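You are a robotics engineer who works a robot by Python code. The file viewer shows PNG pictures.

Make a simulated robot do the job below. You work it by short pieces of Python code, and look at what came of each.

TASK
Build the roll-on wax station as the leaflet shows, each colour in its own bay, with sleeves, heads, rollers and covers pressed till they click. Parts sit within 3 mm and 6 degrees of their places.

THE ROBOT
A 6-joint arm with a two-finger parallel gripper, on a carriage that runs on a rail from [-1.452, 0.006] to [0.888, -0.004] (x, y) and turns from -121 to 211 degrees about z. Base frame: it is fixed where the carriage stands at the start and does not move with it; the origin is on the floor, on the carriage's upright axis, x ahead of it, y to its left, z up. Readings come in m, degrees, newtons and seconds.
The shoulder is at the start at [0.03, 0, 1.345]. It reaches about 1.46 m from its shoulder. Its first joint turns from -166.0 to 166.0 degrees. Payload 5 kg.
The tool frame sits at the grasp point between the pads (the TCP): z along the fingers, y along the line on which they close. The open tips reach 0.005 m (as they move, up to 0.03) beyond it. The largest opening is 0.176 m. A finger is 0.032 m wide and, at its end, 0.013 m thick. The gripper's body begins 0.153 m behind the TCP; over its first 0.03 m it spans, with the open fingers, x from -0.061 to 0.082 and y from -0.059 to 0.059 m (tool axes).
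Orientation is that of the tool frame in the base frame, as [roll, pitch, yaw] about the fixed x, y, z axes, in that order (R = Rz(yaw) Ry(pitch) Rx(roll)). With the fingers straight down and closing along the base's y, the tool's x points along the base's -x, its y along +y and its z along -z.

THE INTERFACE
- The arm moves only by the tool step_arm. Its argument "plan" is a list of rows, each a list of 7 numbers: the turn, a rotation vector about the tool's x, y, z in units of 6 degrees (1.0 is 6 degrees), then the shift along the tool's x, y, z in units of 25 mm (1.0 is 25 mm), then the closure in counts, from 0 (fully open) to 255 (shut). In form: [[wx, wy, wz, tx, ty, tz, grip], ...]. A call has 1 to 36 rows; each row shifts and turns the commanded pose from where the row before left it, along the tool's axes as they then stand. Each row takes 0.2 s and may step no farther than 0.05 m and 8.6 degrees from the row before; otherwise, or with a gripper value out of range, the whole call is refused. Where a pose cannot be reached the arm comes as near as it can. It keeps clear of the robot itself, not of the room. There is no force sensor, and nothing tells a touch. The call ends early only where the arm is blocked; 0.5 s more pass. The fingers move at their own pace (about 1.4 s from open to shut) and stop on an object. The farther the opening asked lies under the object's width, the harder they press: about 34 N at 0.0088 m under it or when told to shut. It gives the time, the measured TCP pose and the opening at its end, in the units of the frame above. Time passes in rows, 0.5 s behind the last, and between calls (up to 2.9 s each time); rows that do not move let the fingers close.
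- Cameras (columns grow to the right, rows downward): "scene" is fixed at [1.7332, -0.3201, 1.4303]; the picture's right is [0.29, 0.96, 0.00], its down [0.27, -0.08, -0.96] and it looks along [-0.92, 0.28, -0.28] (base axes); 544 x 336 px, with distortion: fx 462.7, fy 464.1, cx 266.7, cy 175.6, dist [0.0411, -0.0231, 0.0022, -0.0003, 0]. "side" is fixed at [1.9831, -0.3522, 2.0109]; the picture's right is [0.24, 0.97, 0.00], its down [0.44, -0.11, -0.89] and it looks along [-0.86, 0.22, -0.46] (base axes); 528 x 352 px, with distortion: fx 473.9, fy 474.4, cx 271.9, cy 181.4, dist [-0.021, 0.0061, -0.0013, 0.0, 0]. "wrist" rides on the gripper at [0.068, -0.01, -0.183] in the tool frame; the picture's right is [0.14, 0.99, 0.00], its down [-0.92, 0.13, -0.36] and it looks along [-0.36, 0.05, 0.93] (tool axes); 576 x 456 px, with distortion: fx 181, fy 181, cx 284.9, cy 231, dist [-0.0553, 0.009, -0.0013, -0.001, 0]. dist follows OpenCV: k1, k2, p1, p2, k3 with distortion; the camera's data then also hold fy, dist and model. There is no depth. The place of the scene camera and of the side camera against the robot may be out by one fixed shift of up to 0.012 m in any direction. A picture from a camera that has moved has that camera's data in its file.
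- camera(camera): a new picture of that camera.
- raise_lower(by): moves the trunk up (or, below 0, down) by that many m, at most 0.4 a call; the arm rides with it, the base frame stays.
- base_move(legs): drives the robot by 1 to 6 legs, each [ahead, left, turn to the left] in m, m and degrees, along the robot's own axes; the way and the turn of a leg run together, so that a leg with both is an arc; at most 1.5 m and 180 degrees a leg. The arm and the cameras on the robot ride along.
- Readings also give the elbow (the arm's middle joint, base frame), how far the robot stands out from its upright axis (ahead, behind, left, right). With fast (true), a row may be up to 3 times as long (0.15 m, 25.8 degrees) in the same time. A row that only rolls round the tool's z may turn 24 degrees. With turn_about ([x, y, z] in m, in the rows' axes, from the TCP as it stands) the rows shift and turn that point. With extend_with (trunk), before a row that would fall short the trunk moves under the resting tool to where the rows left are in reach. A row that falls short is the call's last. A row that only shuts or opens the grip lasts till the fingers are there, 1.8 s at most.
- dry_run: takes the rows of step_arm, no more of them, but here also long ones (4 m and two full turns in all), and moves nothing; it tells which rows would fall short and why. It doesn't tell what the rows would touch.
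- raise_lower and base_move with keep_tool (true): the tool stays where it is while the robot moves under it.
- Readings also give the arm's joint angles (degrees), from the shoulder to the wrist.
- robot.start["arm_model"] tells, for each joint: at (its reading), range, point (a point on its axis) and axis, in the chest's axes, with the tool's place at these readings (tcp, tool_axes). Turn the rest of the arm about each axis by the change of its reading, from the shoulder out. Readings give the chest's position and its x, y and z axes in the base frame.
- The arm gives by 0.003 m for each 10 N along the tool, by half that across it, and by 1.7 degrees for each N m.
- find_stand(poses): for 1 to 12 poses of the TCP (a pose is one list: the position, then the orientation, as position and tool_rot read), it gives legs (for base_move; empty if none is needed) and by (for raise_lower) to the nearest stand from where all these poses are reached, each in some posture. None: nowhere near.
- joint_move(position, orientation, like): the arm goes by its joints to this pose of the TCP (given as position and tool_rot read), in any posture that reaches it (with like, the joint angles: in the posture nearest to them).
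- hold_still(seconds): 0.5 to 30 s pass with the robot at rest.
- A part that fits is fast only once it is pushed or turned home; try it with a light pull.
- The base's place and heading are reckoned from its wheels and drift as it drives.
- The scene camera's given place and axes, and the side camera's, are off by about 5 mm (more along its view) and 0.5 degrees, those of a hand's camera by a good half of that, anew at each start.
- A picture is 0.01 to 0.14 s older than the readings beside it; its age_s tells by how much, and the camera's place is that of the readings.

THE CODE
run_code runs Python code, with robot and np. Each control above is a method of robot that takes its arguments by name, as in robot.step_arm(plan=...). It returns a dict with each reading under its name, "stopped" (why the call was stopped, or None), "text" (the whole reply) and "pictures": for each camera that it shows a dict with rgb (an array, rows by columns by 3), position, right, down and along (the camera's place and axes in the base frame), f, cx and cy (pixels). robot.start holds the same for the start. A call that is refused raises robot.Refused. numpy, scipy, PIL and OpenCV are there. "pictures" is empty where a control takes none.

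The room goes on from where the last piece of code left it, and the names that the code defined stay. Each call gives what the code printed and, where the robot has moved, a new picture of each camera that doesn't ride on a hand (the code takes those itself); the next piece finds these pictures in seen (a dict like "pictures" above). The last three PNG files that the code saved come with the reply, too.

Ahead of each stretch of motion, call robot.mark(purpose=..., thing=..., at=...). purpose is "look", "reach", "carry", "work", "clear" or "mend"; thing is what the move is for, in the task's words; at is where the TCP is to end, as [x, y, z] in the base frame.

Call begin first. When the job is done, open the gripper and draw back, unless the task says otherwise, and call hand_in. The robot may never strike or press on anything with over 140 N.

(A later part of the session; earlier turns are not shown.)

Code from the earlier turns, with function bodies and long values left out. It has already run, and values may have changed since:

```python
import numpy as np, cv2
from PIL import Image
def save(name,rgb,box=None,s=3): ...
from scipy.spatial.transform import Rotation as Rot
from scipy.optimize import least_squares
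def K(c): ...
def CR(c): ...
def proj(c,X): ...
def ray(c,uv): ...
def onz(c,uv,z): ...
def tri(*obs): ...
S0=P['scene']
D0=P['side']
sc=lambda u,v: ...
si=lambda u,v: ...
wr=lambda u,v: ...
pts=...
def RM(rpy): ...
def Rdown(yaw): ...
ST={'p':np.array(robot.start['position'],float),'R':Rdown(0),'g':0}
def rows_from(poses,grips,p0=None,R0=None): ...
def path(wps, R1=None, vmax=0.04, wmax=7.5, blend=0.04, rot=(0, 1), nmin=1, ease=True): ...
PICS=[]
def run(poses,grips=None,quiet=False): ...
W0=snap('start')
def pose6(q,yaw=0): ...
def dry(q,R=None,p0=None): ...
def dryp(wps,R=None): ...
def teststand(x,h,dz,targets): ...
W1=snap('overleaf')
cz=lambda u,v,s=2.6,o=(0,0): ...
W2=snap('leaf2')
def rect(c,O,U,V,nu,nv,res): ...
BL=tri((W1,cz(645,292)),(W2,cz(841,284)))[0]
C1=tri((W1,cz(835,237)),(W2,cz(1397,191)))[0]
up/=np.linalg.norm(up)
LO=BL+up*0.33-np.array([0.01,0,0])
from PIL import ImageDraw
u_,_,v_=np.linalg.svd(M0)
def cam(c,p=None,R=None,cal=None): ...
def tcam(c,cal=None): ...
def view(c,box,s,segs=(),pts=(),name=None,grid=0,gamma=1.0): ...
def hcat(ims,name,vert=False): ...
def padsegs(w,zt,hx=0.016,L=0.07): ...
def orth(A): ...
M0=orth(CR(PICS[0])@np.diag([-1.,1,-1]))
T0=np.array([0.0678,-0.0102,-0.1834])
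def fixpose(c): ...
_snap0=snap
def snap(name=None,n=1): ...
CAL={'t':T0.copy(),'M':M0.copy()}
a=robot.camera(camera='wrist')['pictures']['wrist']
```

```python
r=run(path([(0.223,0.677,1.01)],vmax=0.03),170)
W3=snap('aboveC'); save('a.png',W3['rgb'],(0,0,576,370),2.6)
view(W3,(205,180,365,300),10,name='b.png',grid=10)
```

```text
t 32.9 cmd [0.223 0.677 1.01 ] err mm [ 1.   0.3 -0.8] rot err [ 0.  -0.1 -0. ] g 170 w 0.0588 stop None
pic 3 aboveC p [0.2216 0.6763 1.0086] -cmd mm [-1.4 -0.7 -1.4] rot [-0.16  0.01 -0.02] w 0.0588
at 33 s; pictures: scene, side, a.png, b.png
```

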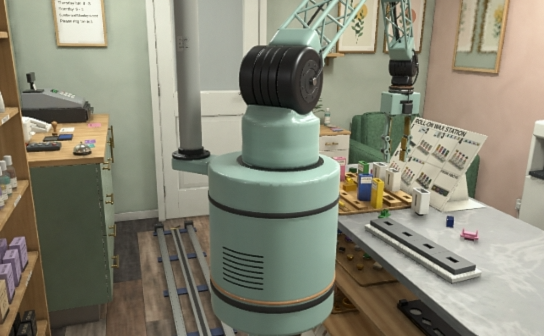

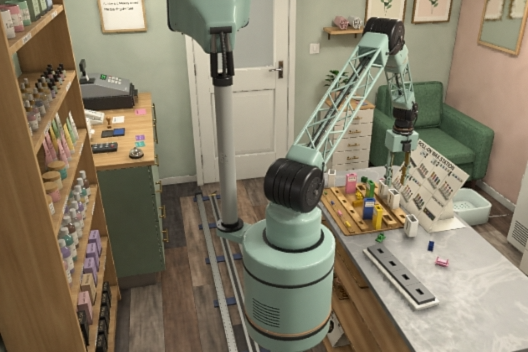

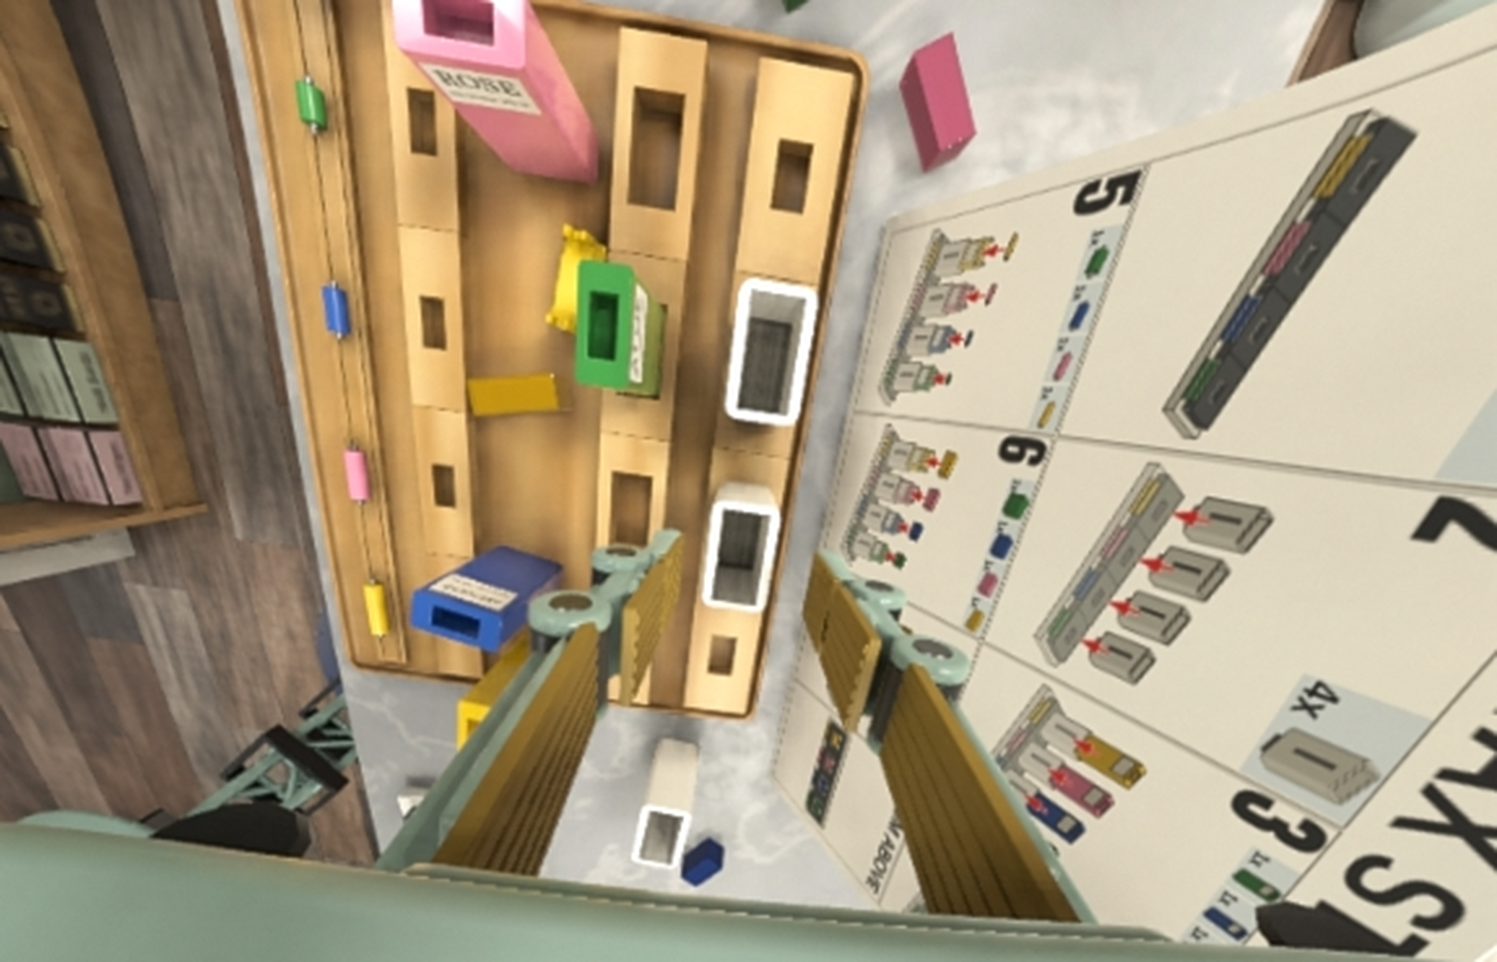

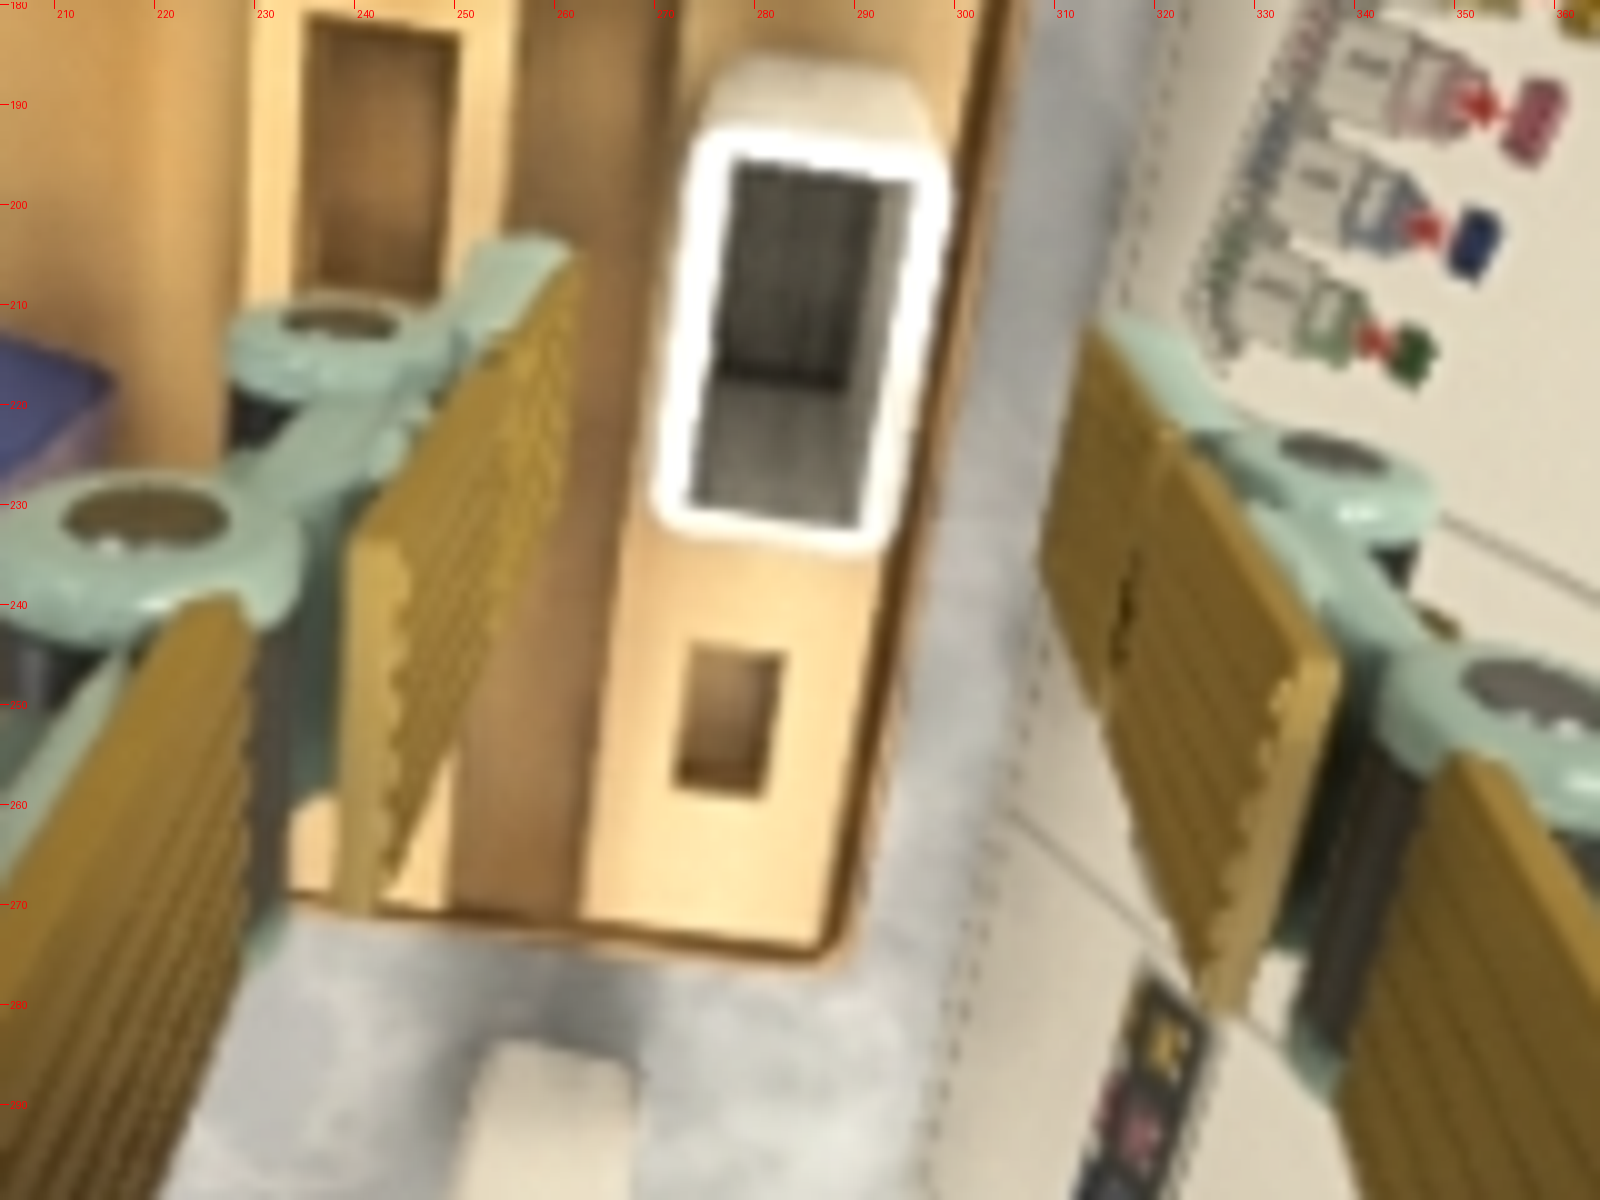

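```python
from scipy.ndimage import map_coordinates
def Rz(a): return Rot.from_euler('z',a,degrees=True).as_matrix()
def rectsegs(x,y,z,lx,ly,yaw,sides='nflr',trim=0.0015,R=None):
    # n: -u side, f: +u side, l: -v side, r: +v side
    R=Rz(yaw) if R is None else R; o=np.array([x,y,z]); a,b=lx/2,ly/2; t=trim
    d={'n':((-a,-b+t),(-a,b-t)),'f':((a,-b+t),(a,b-t)),'l':((-a+t,-b),(a-t,-b)),'r':((-a+t,b),(a-t,b))}
    return [(o+R@[*d[s][0],0],o+R@[*d[s][1],0]) for s in sides]
def find_edges(c,segs,rad,minmag=6,step=1.2):
    img=c.setdefault('_f',np.asarray(c['rgb']).astype(np.float32)); out=[]
    for k,sg in enumerate(segs):
        A,B=np.array(sg[0],float),np.array(sg[1],float); e=proj(c,[A,B]); n=int(np.clip(np.linalg.norm(e[1]-e[0])/step,2,30))
        ts=(np.arange(n)+.5)/n; X=A+ts[:,None]*(B-A); q=proj(c,X); d=proj(c,X+1e-4*(B-A))-q; d/=np.linalg.norm(d,axis=1)[:,None]; N=np.c_[-d[:,1],d[:,0]]
        s=np.arange(-rad-.75,rad+.76,.25); pp=q[:,None]+s[None,:,None]*N[:,None]
        prof=0
        for o in (-.7,0,.7):
            p2=pp+o*d[:,None]
            prof=prof+np.stack([map_coordinates(img[...,ch],[p2[...,1],p2[...,0]],order=1,mode='nearest') for ch in range(3)],-1)/3
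        G=(prof[:,4:]-prof[:,:-4]); sg_=s[2:-2]
        g=np.linalg.norm(G,axis=-1)/1.73
        if len(sg)>3 and sg[3] is not None: g=np.maximum(G@np.array(sg[3],float),0)
        for i in range(n):
            if not(2<q[i,0]<img.shape[1]-3 and 2<q[i,1]<img.shape[0]-3): continue
            j=np.argmax(g[i]*np.exp(-.5*(sg_/(rad*1.2))**2))
            while 0<j<len(sg_)-1 and max(g[i,j-1],g[i,j+1])>g[i,j]: j+=1 if g[i,j+1]>g[i,j-1] else -1
            if j==0 or j==len(sg_)-1 or g[i,j]<minmag: continue
            lo,hi=max(j-3,0),min(j+4,len(sg_)); wv=np.maximum(g[i,lo:hi]-.6*g[i,j],0); off=(wv*sg_[lo:hi]).sum()/wv.sum()
            out.append((k,ts[i],*(q[i]+off*N[i]),*N[i]))
    return np.array(out).reshape(-1,6)
def efit(model,init,prior,rads=(3,2,1.5,1.5),verbose=True,sig=0.35,minmag=6,extra=None):
    # model(P)->list of (camera,segs); prior: name->sigma for free parameters
    names=list(prior); P=dict(init); sc_=np.array([prior[n] for n in names]); x0=np.array([init[n] for n in names],float); z=np.zeros(len(names))
    mk=lambda z:{**init,**dict(zip(names,x0+z*sc_))}
    for rad in rads:
        E=[find_edges(c,s,rad,minmag) for c,s in model(mk(z))]
        def res(z):
            o=[]
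            for (c,s),e in zip(model(mk(z)),E):
                if not len(e): continue
                A=np.array([a[0] for a in s],float)[e[:,0].astype(int)]; B=np.array([a[1] for a in s],float)[e[:,0].astype(int)]
                r_=((proj(c,A+e[:,1:2]*(B-A))-e[:,2:4])*e[:,4:6]).sum(1)/sig
                o.append(np.sign(r_)*np.sqrt(np.log1p(r_**2))*0.6)
            return np.concatenate(o+[z]+([np.asarray(extra(mk(z)))] if extra else []))
        sol=least_squares(res,z,diff_step=None,x_scale=1.0,max_nfev=25); z=sol.x
    P=mk(z); sd=np.sqrt(np.diag(np.linalg.inv(sol.jac.T@sol.jac)))*sc_
    ne=sum(len(e) for e in E); rr=np.sqrt(np.expm1((sol.fun[:ne]/.6)**2))*sig
    if verbose: print('n',ne,'med px',round(float(np.median(rr)),2),' '.join(f'{n}={P[n]:.4f}({s:.4f})' for n,s in zip(names,sd) if not n.startswith('_')))
    P['_E']=E; return P
def show(c,segs,E=None,s=8,m=12,name=None,box=None,gamma=1.0):
    if box is None:
        q=proj(c,np.array([x for sg in segs for x in sg[:2]],float)); lo=np.maximum(q.min(0)-m,0); hi=np.minimum(q.max(0)+m,[c['rgb'].shape[1],c['rgb'].shape[0]]); box=(*lo,*hi)
    return view(c,box,s,segs,() if E is None else E[:,2:4],name,grid=10,gamma=gamma)
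# first guesses from picture 3
c3=cam(W3)
for nm,cs,z in [('sh1',[(778,140),(812,143),(803,212),(772,209)],.874),('sh4',[(713,636),(737,637),(731,674),(708,672)],.874),('ch1',[(635,87),(686,94),(676,211),(630,207)],.88),('hh1',[(405,88),(434,90),(437,155),(410,153)],.87),('hh2',[(420,295),(444,297),(447,350),(423,348)],.87),('hh3',[(433,463),(454,465),(455,506),(435,505)],.87),('C',[(723,506),(770,510),(756,600),(713,594)],.955),('B',[(751,290),(805,294),(788,413),(737,409)],.955),('G',[(590,290),(618,292),(612,360),(587,358)],.961)]:
    X=onz(c3,[cz(*a) for a in cs],z); print(nm,X.mean(0),X[2,0]-X[1,0],X[1,1]-X[0,1])
```

```text
sh1 [0.0235 0.6761 0.874 ] 0.032420300938270724 0.018524254419581276
sh4 [0.3222 0.6751 0.874 ] 0.032052645879151465 0.01787256116848801
ch1 [0.0247 0.6027 0.88  ] 0.05269642504727377 0.026592003336259662
hh1 [0.0225 0.4704 0.87  ] 0.02905632810827026 0.015803936154410392
hh2 [0.1227 0.4708 0.87  ] 0.029432405051614194 0.014827606941522742
hh3 [0.2221 0.4707 0.87  ] 0.028009505376503596 0.014446591697007016
C [0.2193 0.675  0.955 ] 0.04900705188542989 0.023678615465848485
B [0.1241 0.6754 0.955 ] 0.049760110998134544 0.023668505905836135
G [0.1238 0.6007 0.961 ] 0.027065442634170503 0.01199637056179792
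at 33 s; pictures: none, as the robot has not moved
```

```python
def calP(P):
    return {'t':T0+np.array([P.get('tx',0),P.get('ty',0),P.get('tz',0)]),'M':M0@Rot.from_rotvec(np.radians([P['rx'],P['ry'],P['rz']])).as_matrix().T}
def camP(c,P,cal=None):
    i=c['i']; dp=np.array([P.get(f'_p{i}{k}',0) for k in range(3)]); dr=np.radians([P.get(f'_r{i}{k}',0) for k in range(3)])
    c.setdefault('_f',np.asarray(c['rgb']).astype(np.float32))
    return cam(c,c['p']+dp,Rot.from_rotvec(dr).as_matrix()@c['R'],cal or calP(P))
OB={'sh1':(.0235,.6785,'sh'),'sh4':(.3235,.677,'sh'),'ch1':(.0235,.604,'ch'),'hh1':(.0235,.476,'hh'),'hh2':(.1235,.476,'hh'),'hh3':(.2235,.476,'hh'),'B':(.1235,.678,'si'),'C':(.2235,.677,'si'),'G':(.1235,.603,'gi')}
TY={'sh':(.874,.027,.015),'ch':(.88,.045,.023),'hh':(.87,.025,.012),'si':(.955,.045,.023),'gi':(.961,.024,.011)}
init={'rx':0,'ry':0,'rz':0,'yaw':0}; pr={'rx':.4,'ry':.4,'rz':.4,'yaw':1}
for k,(x,y,t) in OB.items(): init[k+'x']=x; init[k+'y']=y; pr[k+'x']=pr[k+'y']=.005
for t,(z,a,b) in TY.items(): init[t+'z']=z; init[t+'a']=a; init[t+'b']=b; pr[t+'z']=.005; pr[t+'a']=pr[t+'b']=.002
for i in (1,2,3):
    for k in range(3): init[f'_p{i}{k}']=0; pr[f'_p{i}{k}']=.0002; init[f'_r{i}{k}']=0; pr[f'_r{i}{k}']=.02
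def model(P):
    o=[]
    for c in (W1,W2,W3):
        s=[]
        for k,(x,y,t) in OB.items():
            if k=='hh1' and c['i']<3: continue
            s+=rectsegs(P[k+'x'],P[k+'y'],P[t+'z'],P[t+'a'],P[t+'b'],P['yaw'])
        o.append((camP(c,P),s))
    return o
P1=efit(model,init,pr,rads=(2.5,2,1.5,1.2))
print({k:round(v,4) for k,v in P1.items() if k.startswith('_') and k!='_E'})
for (c,s),e,n in zip(model(P1),P1['_E'],'abc'): show(c,s,e,s=6,name=n+'.png')
```

```text
n 1109 med px 0.12 rx=0.2867(0.0991) ry=-0.3216(0.1345) rz=0.7366(0.1390) yaw=-0.8762(0.2333) sh1x=0.0260(0.0010) sh1y=0.6767(0.0008) sh4x=0.3241(0.0012) sh4y=0.6715(0.0007) ch1x=0.0252(0.0009) ch1y=0.6025(0.0007) hh1x=0.0232(0.0012) hh1y=0.4768(0.0013) hh2x=0.1221(0.0008) hh2y=0.4746(0.0012) hh3x=0.2215(0.0009) hh3y=0.4729(0.0012) Bx=0.1253(0.0007) By=0.6753(0.0006) Cx=0.2246(0.0007) Cy=0.6737(0.0005) Gx=0.1241(0.0006) Gy=0.6009(0.0005) shz=0.8755(0.0010) sha=0.0325(0.0003) shb=0.0184(0.0002) chz=0.8804(0.0012) cha=0.0522(0.0003) chb=0.0265(0.0002) hhz=0.8740(0.0021) hha=0.0283(0.0004) hhb=0.0081(0.0003) siz=0.9508(0.0007) sia=0.0500(0.0002) sib=0.0240(0.0001) giz=0.9617(0.0013) gia=0.0261(0.0003) gib=0.0123(0.0002)
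{'_p10': np.float64(-0.0001), '_r10': np.float64(0.0068), '_p11': np.float64(0.0), '_r11': np.float64(0.0024), '_p12': np.float64(-0.0), '_r12': np.float64(-0.0049), '_p20': np.float64(0.0003), '_r20': np.float64(-0.008), '_p21': np.float64(-0.0004), '_r21': np.float64(-0.0083), '_p22': np.float64(-0.0001), '_r22': np.float64(0.0089), '_p30': np.float64(-0.0002), '_r30': np.float64(-0.0005), '_p31': np.float64(0.0004), '_r31': np.float64(0.0048), '_p32': np.float64(0.0001), '_r32': np.float64(-0.0062)}
at 33 s; pictures: a.png, b.png, c.png
```

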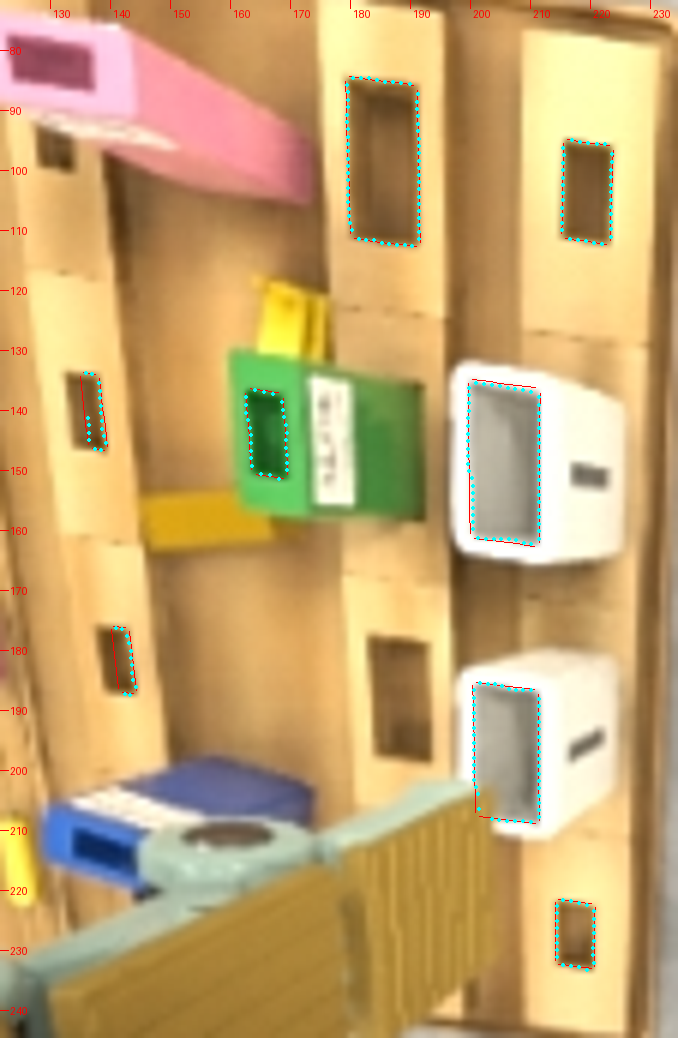

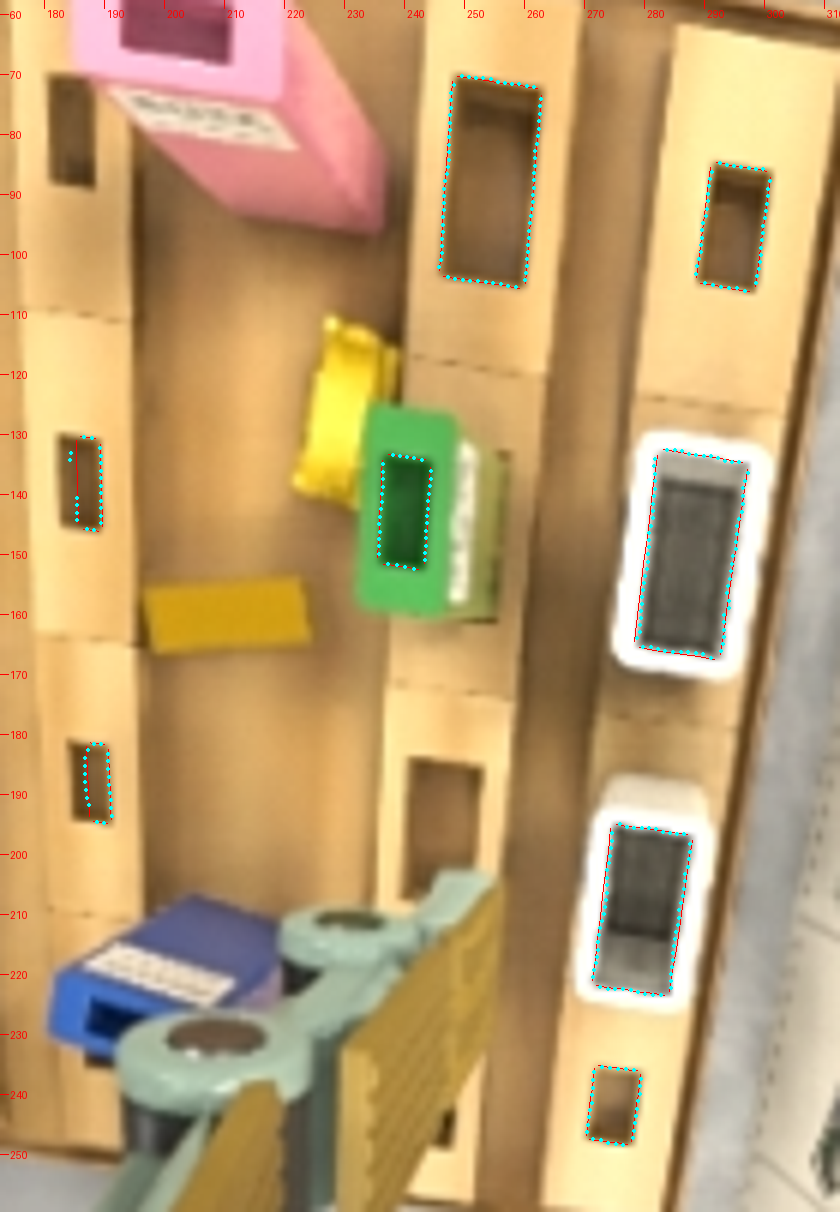

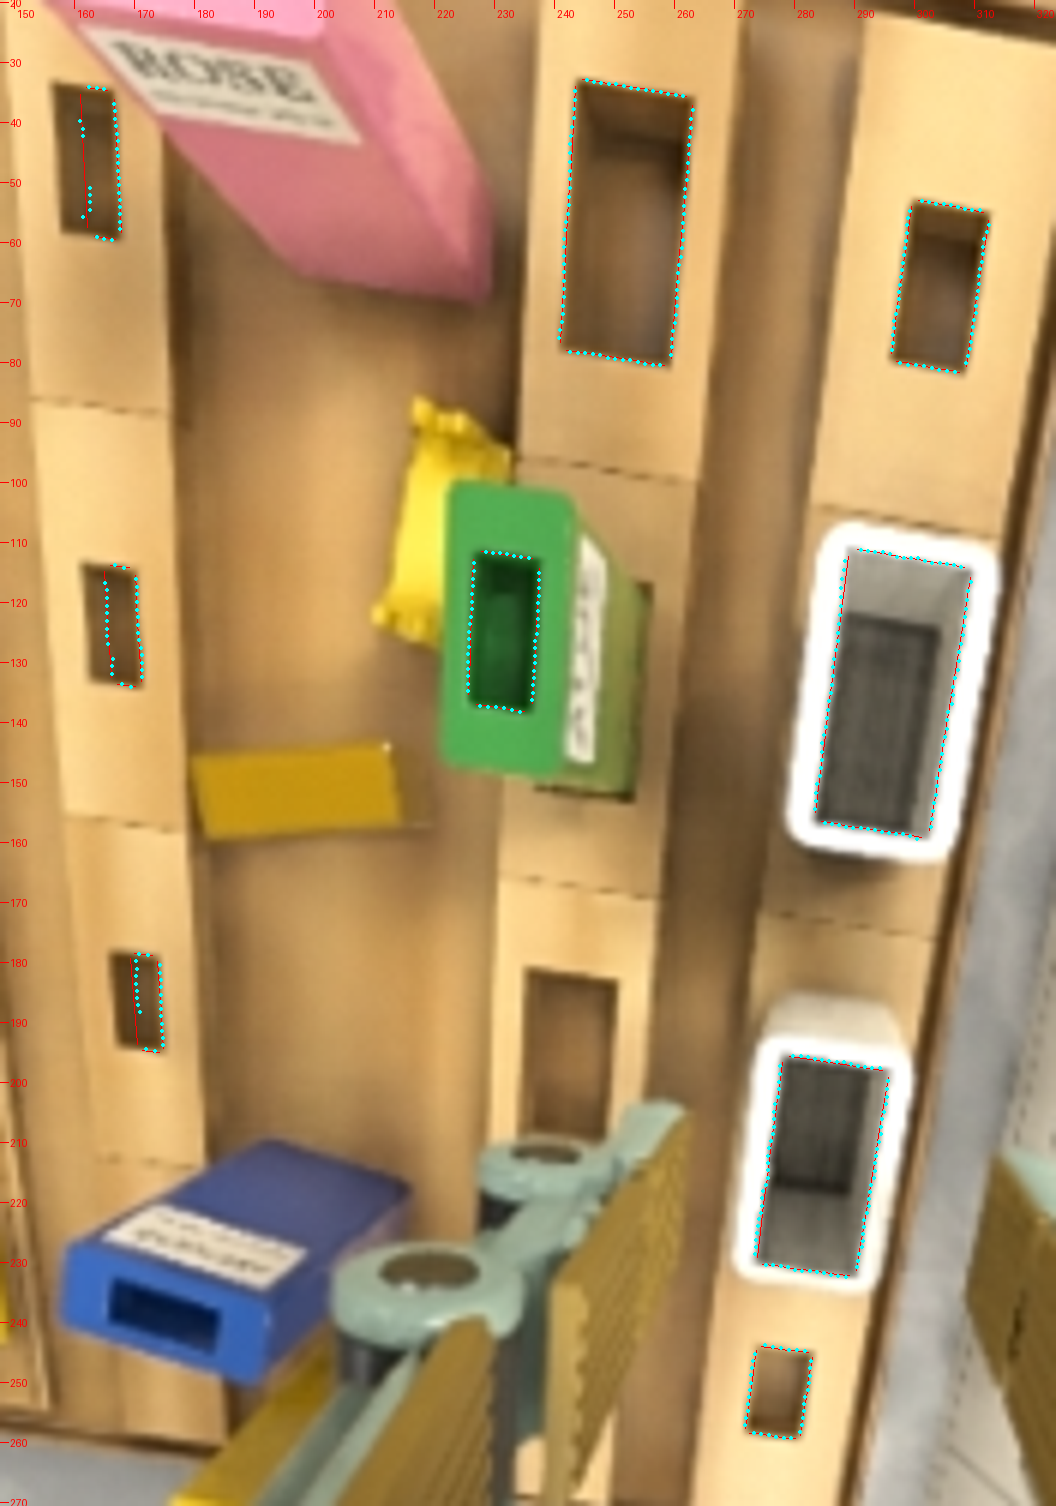

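```python
def disc(c,uv,r=7):
    im=np.asarray(c['rgb']).astype(float); u,v=int(round(uv[0])),int(round(uv[1]))
    sub=cv2.resize(im[v-r:v+r+1,u-12:u+13],None,fx=4,fy=4,interpolation=cv2.INTER_LINEAR); g=sub[...,1]
    cy,cx=r*4+2,12*4+2; lo=g[cy-2:cy+3,cx-6:cx+7].mean(); hi=np.percentile(g[cy-14:cy+15],70)
    n,lab=cv2.connectedComponents((g<(lo+hi)/2).astype(np.uint8)); m=lab==lab[cy,cx]; ys,xs=np.nonzero(m)
    return np.array([u-12+(xs.mean()+.5)/4-.5,v-r+(ys.mean()+.5)/4-.5]),m.sum()/16
FO={0:{'tnL':(203.6,202.7),'tfL':(204.5,231.0),'tnR':(368.9,225.8),'tfR':(360.5,251.0),'onL':(129.8,236.0),'ofL':(138.5,280.8),'ifL':(144.5,281.2),'onR':(437.7,273.9),'ofR':(418.3,312.3),'ifR':(413.3,311.4),'dL':(159.3,210.8),'dR':(410.4,243.8)},
2:{'tnL':(256.5,204.5),'tnR':(318.8,212.9),'tfR':(313.7,236.5),'onL':(229.7,232.0),'ofL':(228.5,270.0),'ifL':(232.8,270.3),'onR':(348.5,247),'ofR':(337.3,282.3),'ifR':(333,281.7),'dL':(230.7,210.8),'dR':(344.8,226.3)},
3:{'tnL':(262.7,205.05),'tnR':(313.3,211.8),'tfR':(308.3,236.6),'onL':(239.6,233.1),'ofL':(238.1,270.8),'ifL':(242.4,270.8),'onR':(338.9,245.6),'ofR':(328.9,281.6),'ifR':(324.6,280.8),'dL':(238.6,211.9),'dR':(337.9,225.1)}}
for i in FO:
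    for k in ('dL','dR'): print(i,k,FO[i][k],*disc(PICS[i],FO[i][k]))
def fpt(P,i,k):
    w=PICS[i]['w']+P['dw']; zt=P[f'zt{i}']; sy=-1 if k[-1]=='L' else 1; hx=P['hx']; k=k[:-1]
    return {'tn':(hx,sy*w/2,zt),'tf':(-hx,sy*w/2,zt),'on':(hx,sy*(w/2+P['th']),zt-P['L']),'of':(-hx,sy*(w/2+P['th']),zt-P['L']),'if':(-hx,sy*w/2,zt-P['L']),'d':(P['dx'],sy*(w/2+P['dy']),zt-P['dz'])}[k]
def fres(P):
    o=[]
    for i in FO:
        c=tcam(PICS[i],calP(P))
        for k,uv in FO[i].items(): o+=list((proj(c,fpt(P,i,k))[0]-uv)/(.25 if k[0]=='d' else .5))
    return np.array(o)
init.update({k:v for k,v in P1.items() if k!='_E'}); init.update(rx=0,ry=0,rz=0,hhb=.0145,hh1y=.4725,hh2y=.4710,hh3y=.4695)
for k in list(init):
    if k.startswith('_'): init[k]=0
fi=dict(tx=0,ty=0,tz=0,dw=0,hx=.015,th=.003,L=.075,dx=.019,dy=.011,dz=.03,zt0=.005,zt2=.026,zt3=.027); fp=dict(tx=.003,ty=.003,tz=.003,dw=.002,hx=.001,th=.002,L=.02,dx=.005,dy=.005,dz=.01,zt0=.0005,zt2=.005,zt3=.005)
def pfit(f,init,prior):
    names=list(prior); s=np.array([prior[n] for n in names]); x0=np.array([init[n] for n in names],float); mk=lambda z:{**init,**dict(zip(names,x0+z*s))}
    sol=least_squares(lambda z:np.r_[f(mk(z)),z],np.zeros(len(names))); sd=np.sqrt(np.diag(np.linalg.inv(sol.jac.T@sol.jac)))*s; P=mk(sol.x)
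    print(' '.join(f'{n}={P[n]:.4f}({e:.4f})' for n,e in zip(names,sd))); return P
PF=pfit(fres,{**fi,'rx':0,'ry':0,'rz':0},{**fp,'rx':.5,'ry':.5,'rz':.5}); print(np.round(fres(PF),1))
```

```text
0 dL (159.3, 210.8) [159.9389 210.6577] 51.625
0 dR (410.4, 243.8) [410.0086 243.4317] 42.6875
2 dL (230.7, 210.8) [231.6772 209.7464] 41.3125
2 dR (344.8, 226.3) [345.1276 226.2359] 30.0
3 dL (238.6, 211.9) [240.8347 208.5322] 110.625
3 dR (337.9, 225.1) [337.6949 225.0367] 31.5
tx=-0.0018(0.0003) ty=-0.0005(0.0004) tz=-0.0005(0.0010) dw=0.0052(0.0005) hx=0.0158(0.0001) th=0.0041(0.0002) L=0.0950(0.0006) dx=0.0176(0.0002) dy=0.0163(0.0003) dz=0.0486(0.0008) zt0=0.0049(0.0005) zt2=0.0305(0.0006) zt3=0.0309(0.0006) rx=0.2449(0.0967) ry=0.8730(0.1379) rz=0.0509(0.0670)
[ 0.5  0.6 -0.4 -0.9 -0.4 -1.   0.5 -0.9 -0.8 -0.2 -1.2  0.1 -0.9  1.1  0.2  0.  -0.7 -0.7 -1.3  0.2  0.1 -1.   0.  -0.8 -1.4 -0.3  1.3  0.3  1.5
  0.5  0.3 -0.1  0.4 -0.4  2.4  0.3 -1.2  0.2  0.3  0.4 -1.   0.6  1.3  1.1  0.7  0.3 -2.2 -0.   1.1  0.8  1.6 -1.4  0.4 -0.2 -0.5 -0.4  1.3  0.9
 -0.6  0.1 -0.  -0.7 -1.4 -0.2 -0.5  0.1  0.3  0.7]
at 33 s; pictures: none, as the robot has not moved
```

```python
init.update({k:PF[k] for k in fi if k not in('tx','ty','tz')}); init.update(tx=0,ty=0,tz=0,soa=.058,sob=.033); pr2={**pr,**fp,'soa':.003,'sob':.003}
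for k in ('sh1x','sh4x','ch1x','hh1x','hh2x','hh3x','Bx','Cx','Gx'): pass
def model2(P):
    o=model(P)
    for (c,s) in o:
        if c['i']>1:
            for k in 'BC': s+=rectsegs(P[k+'x'],P[k+'y'],P['siz'],P['soa'],P['sob'],P['yaw'],sides='fl' if k=='C' else 'nfl',trim=.006)
    return o
P2=efit(model2,init,pr2,rads=(3,2,1.5,1.2),extra=lambda P:fres(P)*0.5)
print(np.round(fres(P2),1))
for (c,s),e,n in list(zip(model2(P2),P2['_E'],'abc'))[2:]: show(c,s,e,s=6,name=n+'.png')
```

```text
n 1359 med px 0.12 rx=0.4070(0.0826) ry=0.1254(0.1084) rz=0.2760(0.0810) yaw=-0.3716(0.1810) sh1x=0.0234(0.0008) sh1y=0.6752(0.0004) sh4x=0.3209(0.0009) sh4y=0.6725(0.0004) ch1x=0.0232(0.0008) ch1y=0.6010(0.0005) hh1x=0.0224(0.0010) hh1y=0.4723(0.0011) hh2x=0.1213(0.0007) hh2y=0.4716(0.0010) hh3x=0.2202(0.0007) hh3y=0.4710(0.0010) Bx=0.1234(0.0005) By=0.6749(0.0003) Cx=0.2226(0.0006) Cy=0.6740(0.0003) Gx=0.1230(0.0005) Gy=0.6004(0.0004) shz=0.8744(0.0014) sha=0.0327(0.0003) shb=0.0185(0.0002) chz=0.8797(0.0015) cha=0.0525(0.0003) chb=0.0265(0.0002) hhz=0.8746(0.0019) hha=0.0284(0.0003) hhb=0.0145(0.0002) siz=0.9490(0.0012) sia=0.0501(0.0002) sib=0.0240(0.0001) giz=0.9604(0.0015) gia=0.0263(0.0003) gib=0.0124(0.0002) tx=-0.0002(0.0005) ty=0.0003(0.0003) tz=0.0015(0.0011) dw=0.0050(0.0007) hx=0.0158(0.0002) th=0.0042(0.0003) L=0.0937(0.0009) dx=0.0172(0.0004) dy=0.0161(0.0006) dz=0.0474(0.0013) zt0=0.0048(0.0005) zt2=0.0300(0.0008) zt3=0.0304(0.0008) soa=0.0600(0.0003) sob=0.0363(0.0002)
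[-0.3 -0.  -0.6 -1.4  1.3 -2.2  1.8 -2.  -1.   1.5 -0.2  0.6  0.4  1.6  0.1  0.4 -1.3 -1.1 -2.2 -0.1  0.4  1.1  0.6 -1.5 -1.5 -1.5  2.1 -1.1  2.3
 -0.7 -0.7  0.6  0.1 -0.2  2.3  0.5 -1.3  0.3  0.2  0.3 -1.4  0.4  1.1  1.3  0.8 -0.8 -2.2 -1.2  1.8 -0.6  2.3 -2.5 -0.6  0.5 -0.9 -0.2  1.2  1.1
 -0.8  0.4 -0.2 -0.7 -1.8 -0.2 -0.7  0.3  0.3 -0.2]
at 33 s; pictures: c.png
```

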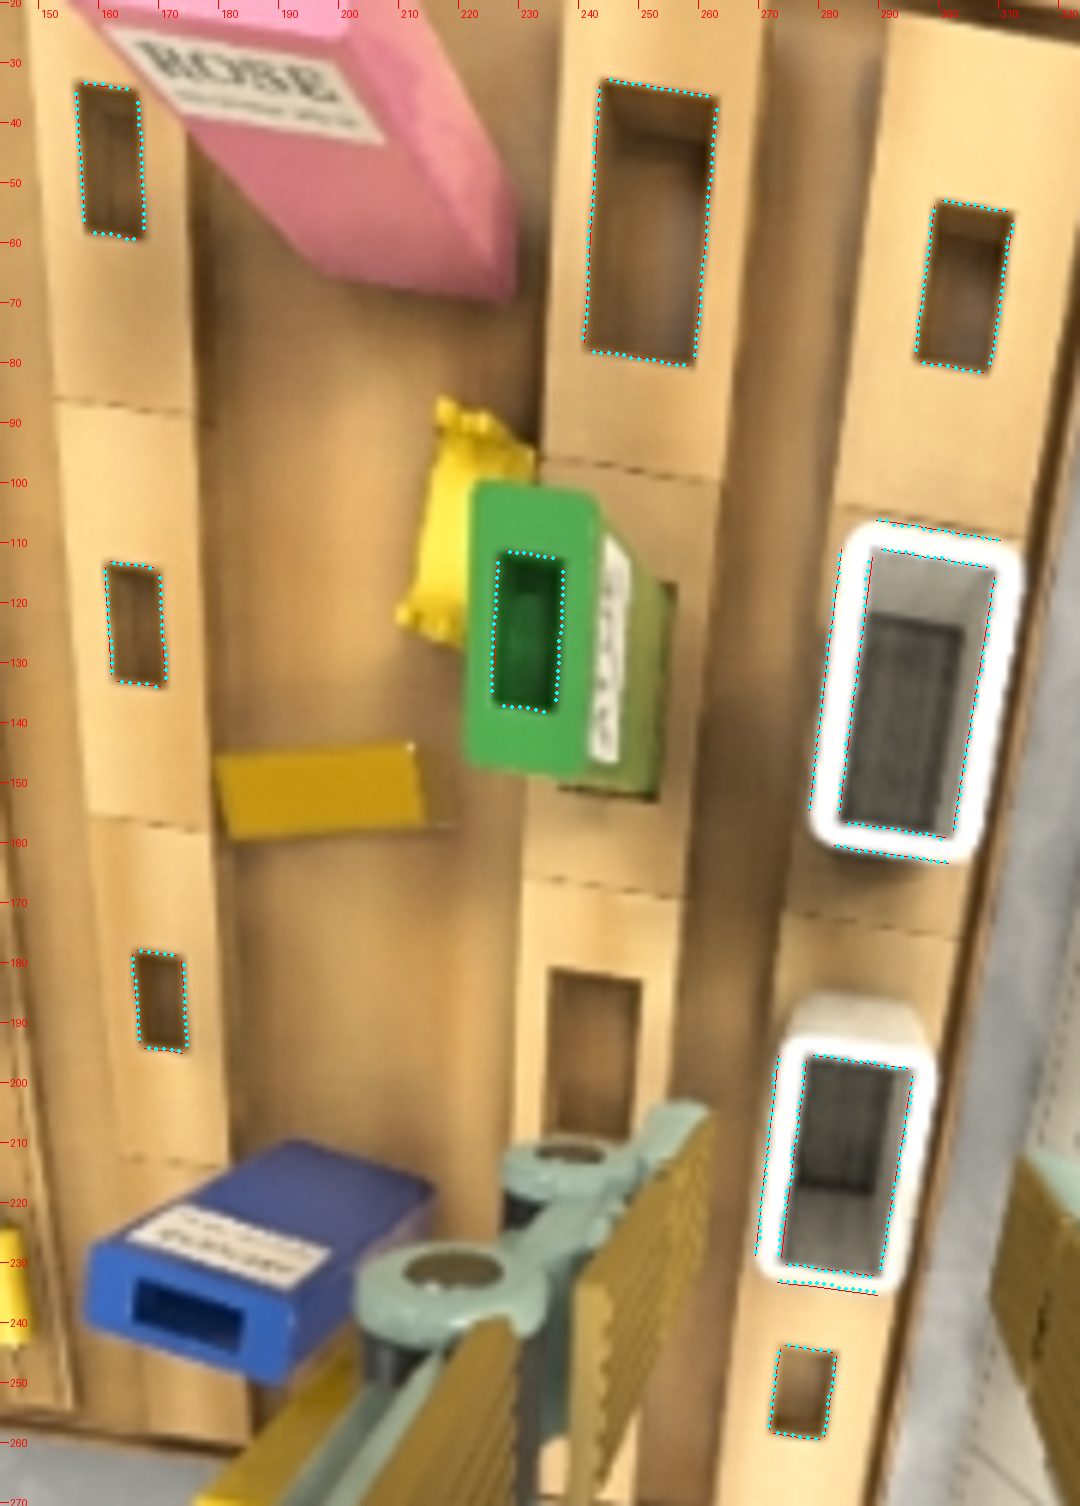

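```python
CAL=calP(P2); print(CAL)
def G(w): return float(np.clip(round(255*(1-w/0.176)),0,255))
def err(c=None):
    c=c or PICS[-1]; return c['p']-c['pc']
def hold(n=1): return [(ST['p'].copy(),ST['R'].copy())]*n
def grip(g): return run(hold(1),g)
tgt=np.array([0.2226,0.6740,0.945])
run(path([tgt-err()],R1=Rdown(-0.4),vmax=0.025))
W4=snap('aroundC')
grip(255)
W5=snap('heldC')
hcat([view(W4,(215,150,365,300),5,grid=10),view(W5,(215,150,365,300),5,grid=10)],'a.png')
save('b.png',W5['rgb'],(0,0,576,370),2.6)
```

```text
{'t': array([ 0.0676, -0.0099, -0.1819]), 'M': array([[ 0.1341,  0.991 ,  0.0047],
       [-0.9238,  0.1267, -0.3614],
       [-0.3587,  0.0441,  0.9324]])}
t 34.0 cmd [0.224  0.6747 0.9464] err mm [-1.1 -0.4 -0. ] rot err [-0.1 -0.1  0.4] g 170 w 0.0588 stop None
pic 4 aroundC p [0.2224 0.6753 0.9449] -cmd mm [-1.7  0.5 -1.6] rot [-0.21 -0.02  0.41] w 0.0588
t 34.7 cmd [0.224  0.6747 0.9464] err mm [-0.9 -0.5 -0. ] rot err [-0.  -0.1  0.1] g 255 w 0.0361 stop None
pic 5 heldC p [0.2225 0.6751 0.9449] -cmd mm [-1.5  0.4 -1.6] rot [-0.14  0.01  0.03] w 0.0361
at 35 s; pictures: scene, side, a.png, b.png
```

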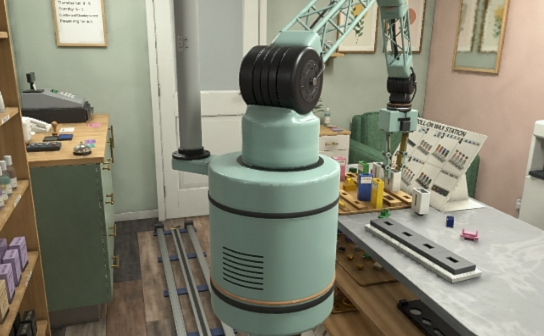

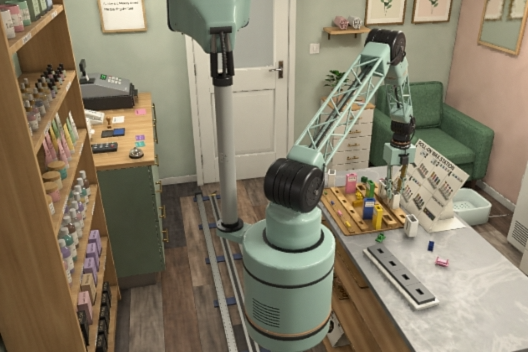

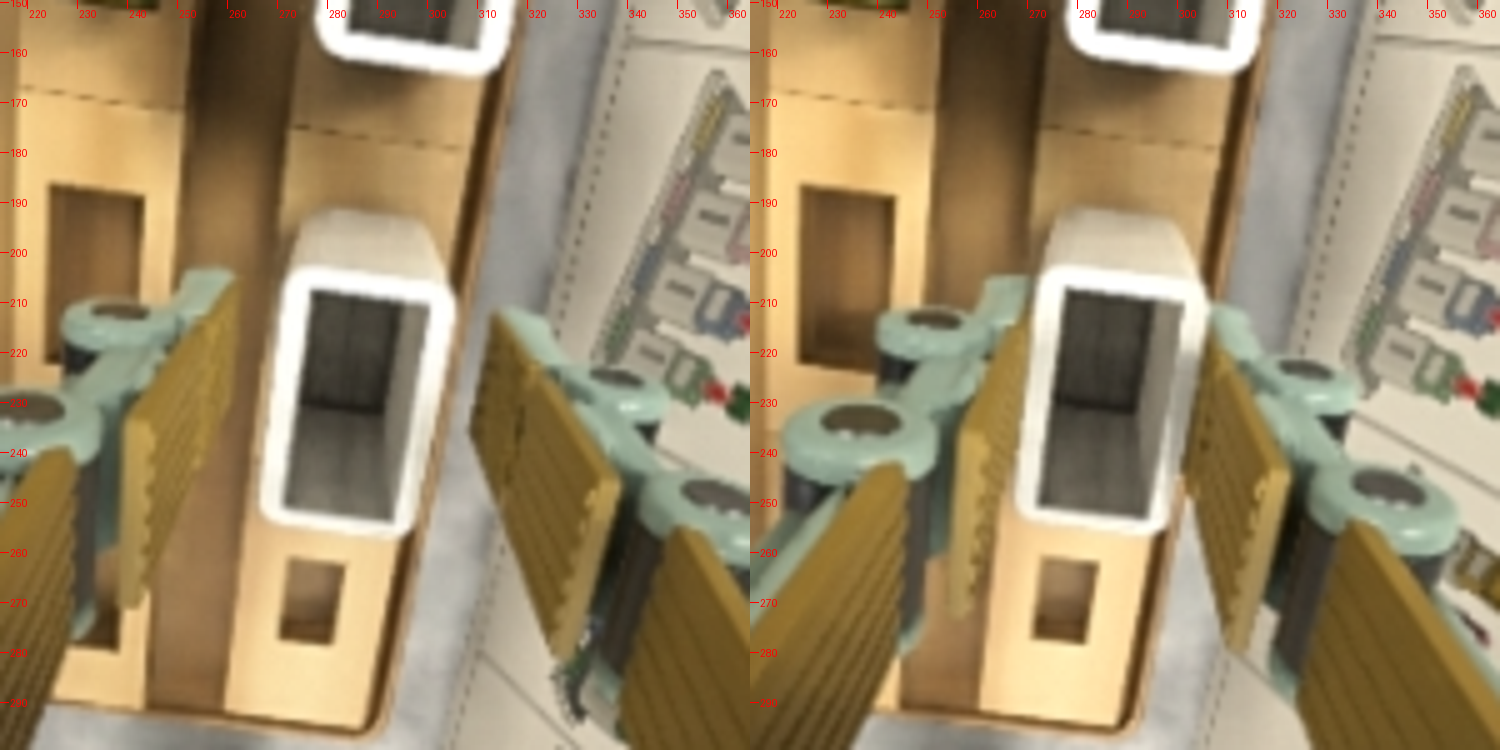

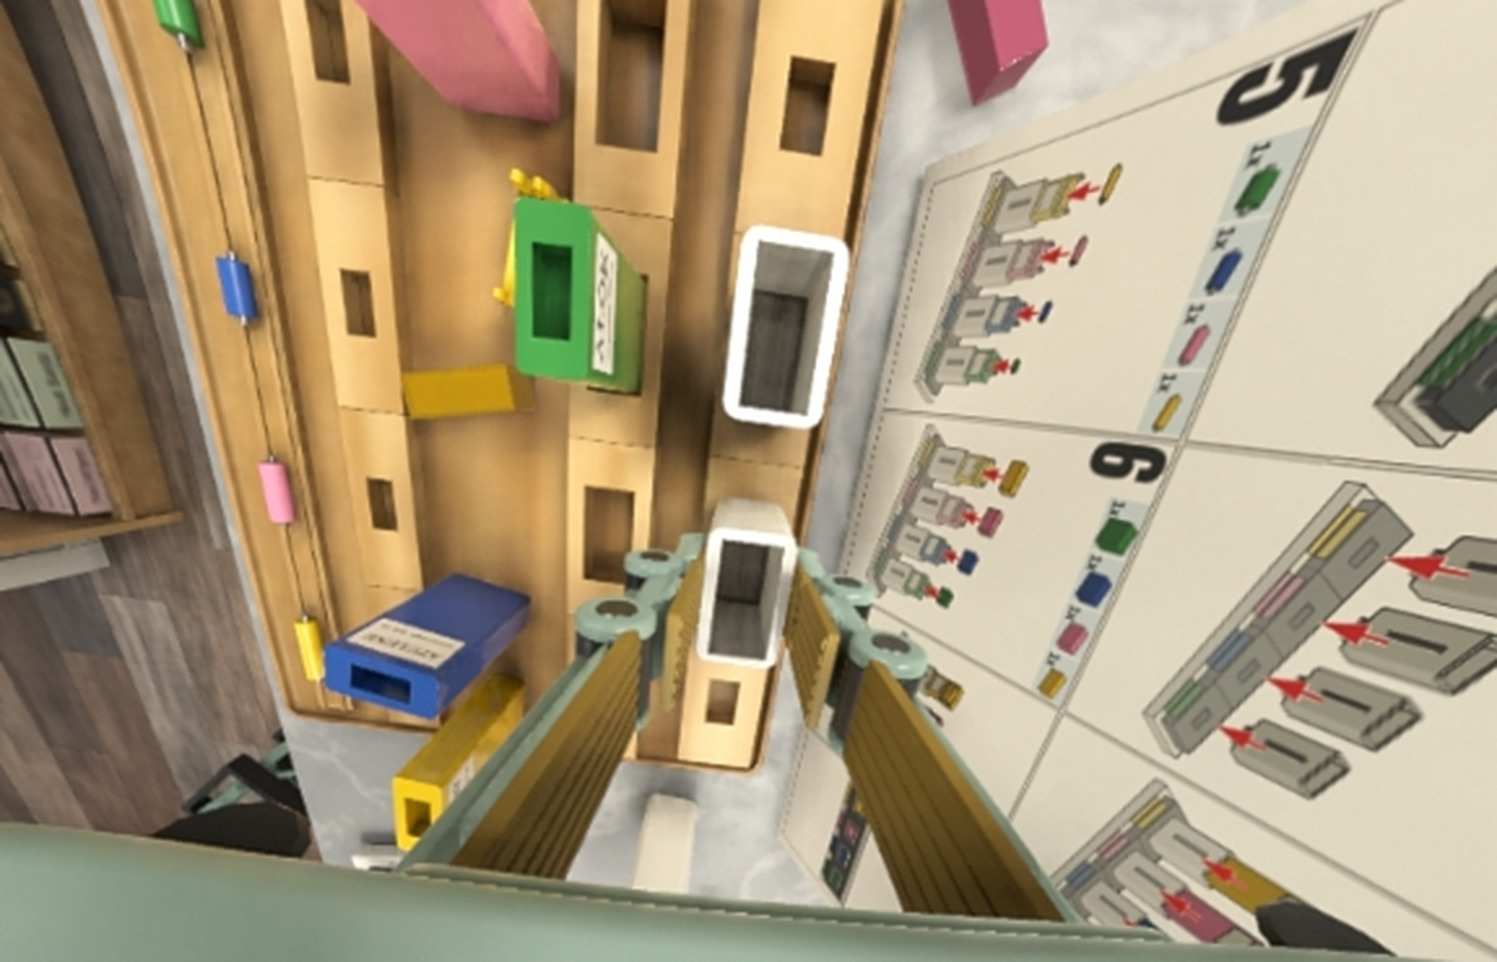

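```python
c1=cam(W1)
for z in (0.875,0.885): print(onz(c1,[cz(385,750),cz(402,803),cz(420,852)],z))
for k,b in [('slot1',(385,750)),('slot2',(402,803)),('slot3',(420,852))]:
    print(k,*tri((c1,cz(*b)),(S0,sc(*pts[k][0])),(D0,si(*pts[k][1]))))
print(onz(S0,[sc(*pts[f'slot{i}'][0]) for i in (1,2,3,4)],.88)); print(onz(D0,[si(*pts[f'slot{i}'][1]) for i in (1,2,3,4)],.88))
def dryw(wps,R1=None):
    ps=path(wps,R1=R1,vmax=0.12,wmax=25); return robot.dry_run(plan=rows_from(ps,[ST['g']]*len(ps)))['text']
for q in [(0.58,0.43),(0.68,0.44),(0.775,0.45),(0.87,0.46)]:
    print(q,dryw([(0.224,0.675,1.08),(*q,1.08),(*q,0.93)],Rdown(8)))
```

```text
[[0.5689 0.4379 0.875 ]
 [0.6564 0.4466 0.875 ]
 [0.7468 0.4584 0.875 ]]
[[0.5595 0.4465 0.885 ]
 [0.6452 0.455  0.885 ]
 [0.7336 0.4665 0.885 ]]
slot1 [0.5579 0.4466 0.886 ] [array([-0.3, -0.2]), array([3. , 0.6]), array([-2. , -0.6])]
slot2 [0.6447 0.4565 0.8853] [array([0.3, 0. ]), array([2.7, 0.4]), array([-2.2, -0.6])]
slot3 [0.733  0.4666 0.8847] [array([ 0. , -0.2]), array([3. , 0.4]), array([-2.1, -0.5])]
[[0.5375 0.4489 0.88  ]
 [0.6293 0.4579 0.88  ]
 [0.7197 0.4669 0.88  ]
 [0.8088 0.476  0.88  ]]
[[0.556  0.4569 0.88  ]
 [0.6438 0.4671 0.88  ]
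 [0.7325 0.476  0.88  ]
 [0.8204 0.4857 0.88  ]]
(0.58, 0.43) every row is in reach
(0.68, 0.44) would fall short: row 7 (row 7: joint 3 at its end (1 is at the shoulder); short by 0.059 m and 2.0 degrees; another posture of the arm reaches the last pose; with extend_with the robot looks for a place from which the rows are in reach)
(0.775, 0.45) would fall short: row 8 (row 8: joint 3 at its end (1 is at the shoulder); short by 0.08 m and 1.0 degrees; another posture of the arm reaches the last pose; with extend_with the robot looks for a place from which the rows are in reach)
(0.87, 0.46) every row is in reach
at 35 s; pictures: scene, side
```

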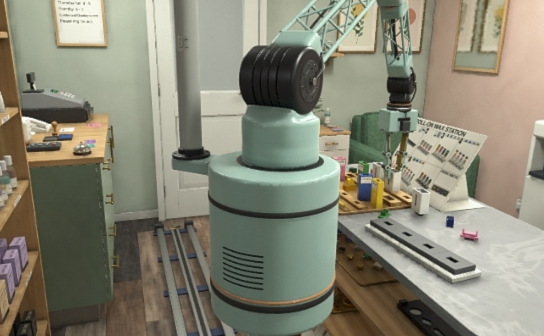

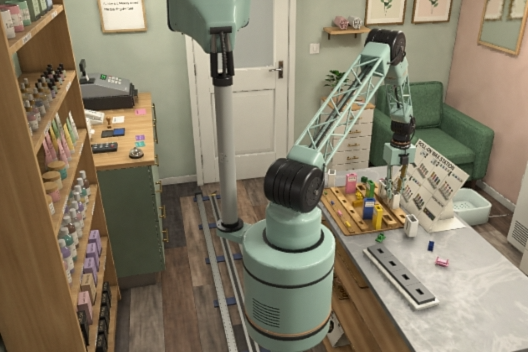

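```python
robot.mark(purpose='carry',thing='sleeve',at=[0.825,0.472,0.95])
p=ST['p']
run(path([(p[0],p[1],1.075),(0.62,0.54,1.075)],R1=Rdown(4),blend=0.07,rot=(.3,1)))
W6=snap('way1'); save('a.png',W6['rgb'],(0,0,576,370),2.6)
```

```text
t 38.2 cmd [0.62  0.54  1.075] err mm [-0.3 -0.7  0.7] rot err [ 0.12 -0.29  0.  ] g 255 w 0.0361 stop None
pic 6 way1 p [0.6197 0.5395 1.0752] -cmd mm [-0.3 -0.5  0.2] rot [ 0.04 -0.17  0.01] w 0.0361
at 38 s; pictures: scene, side, a.png
```

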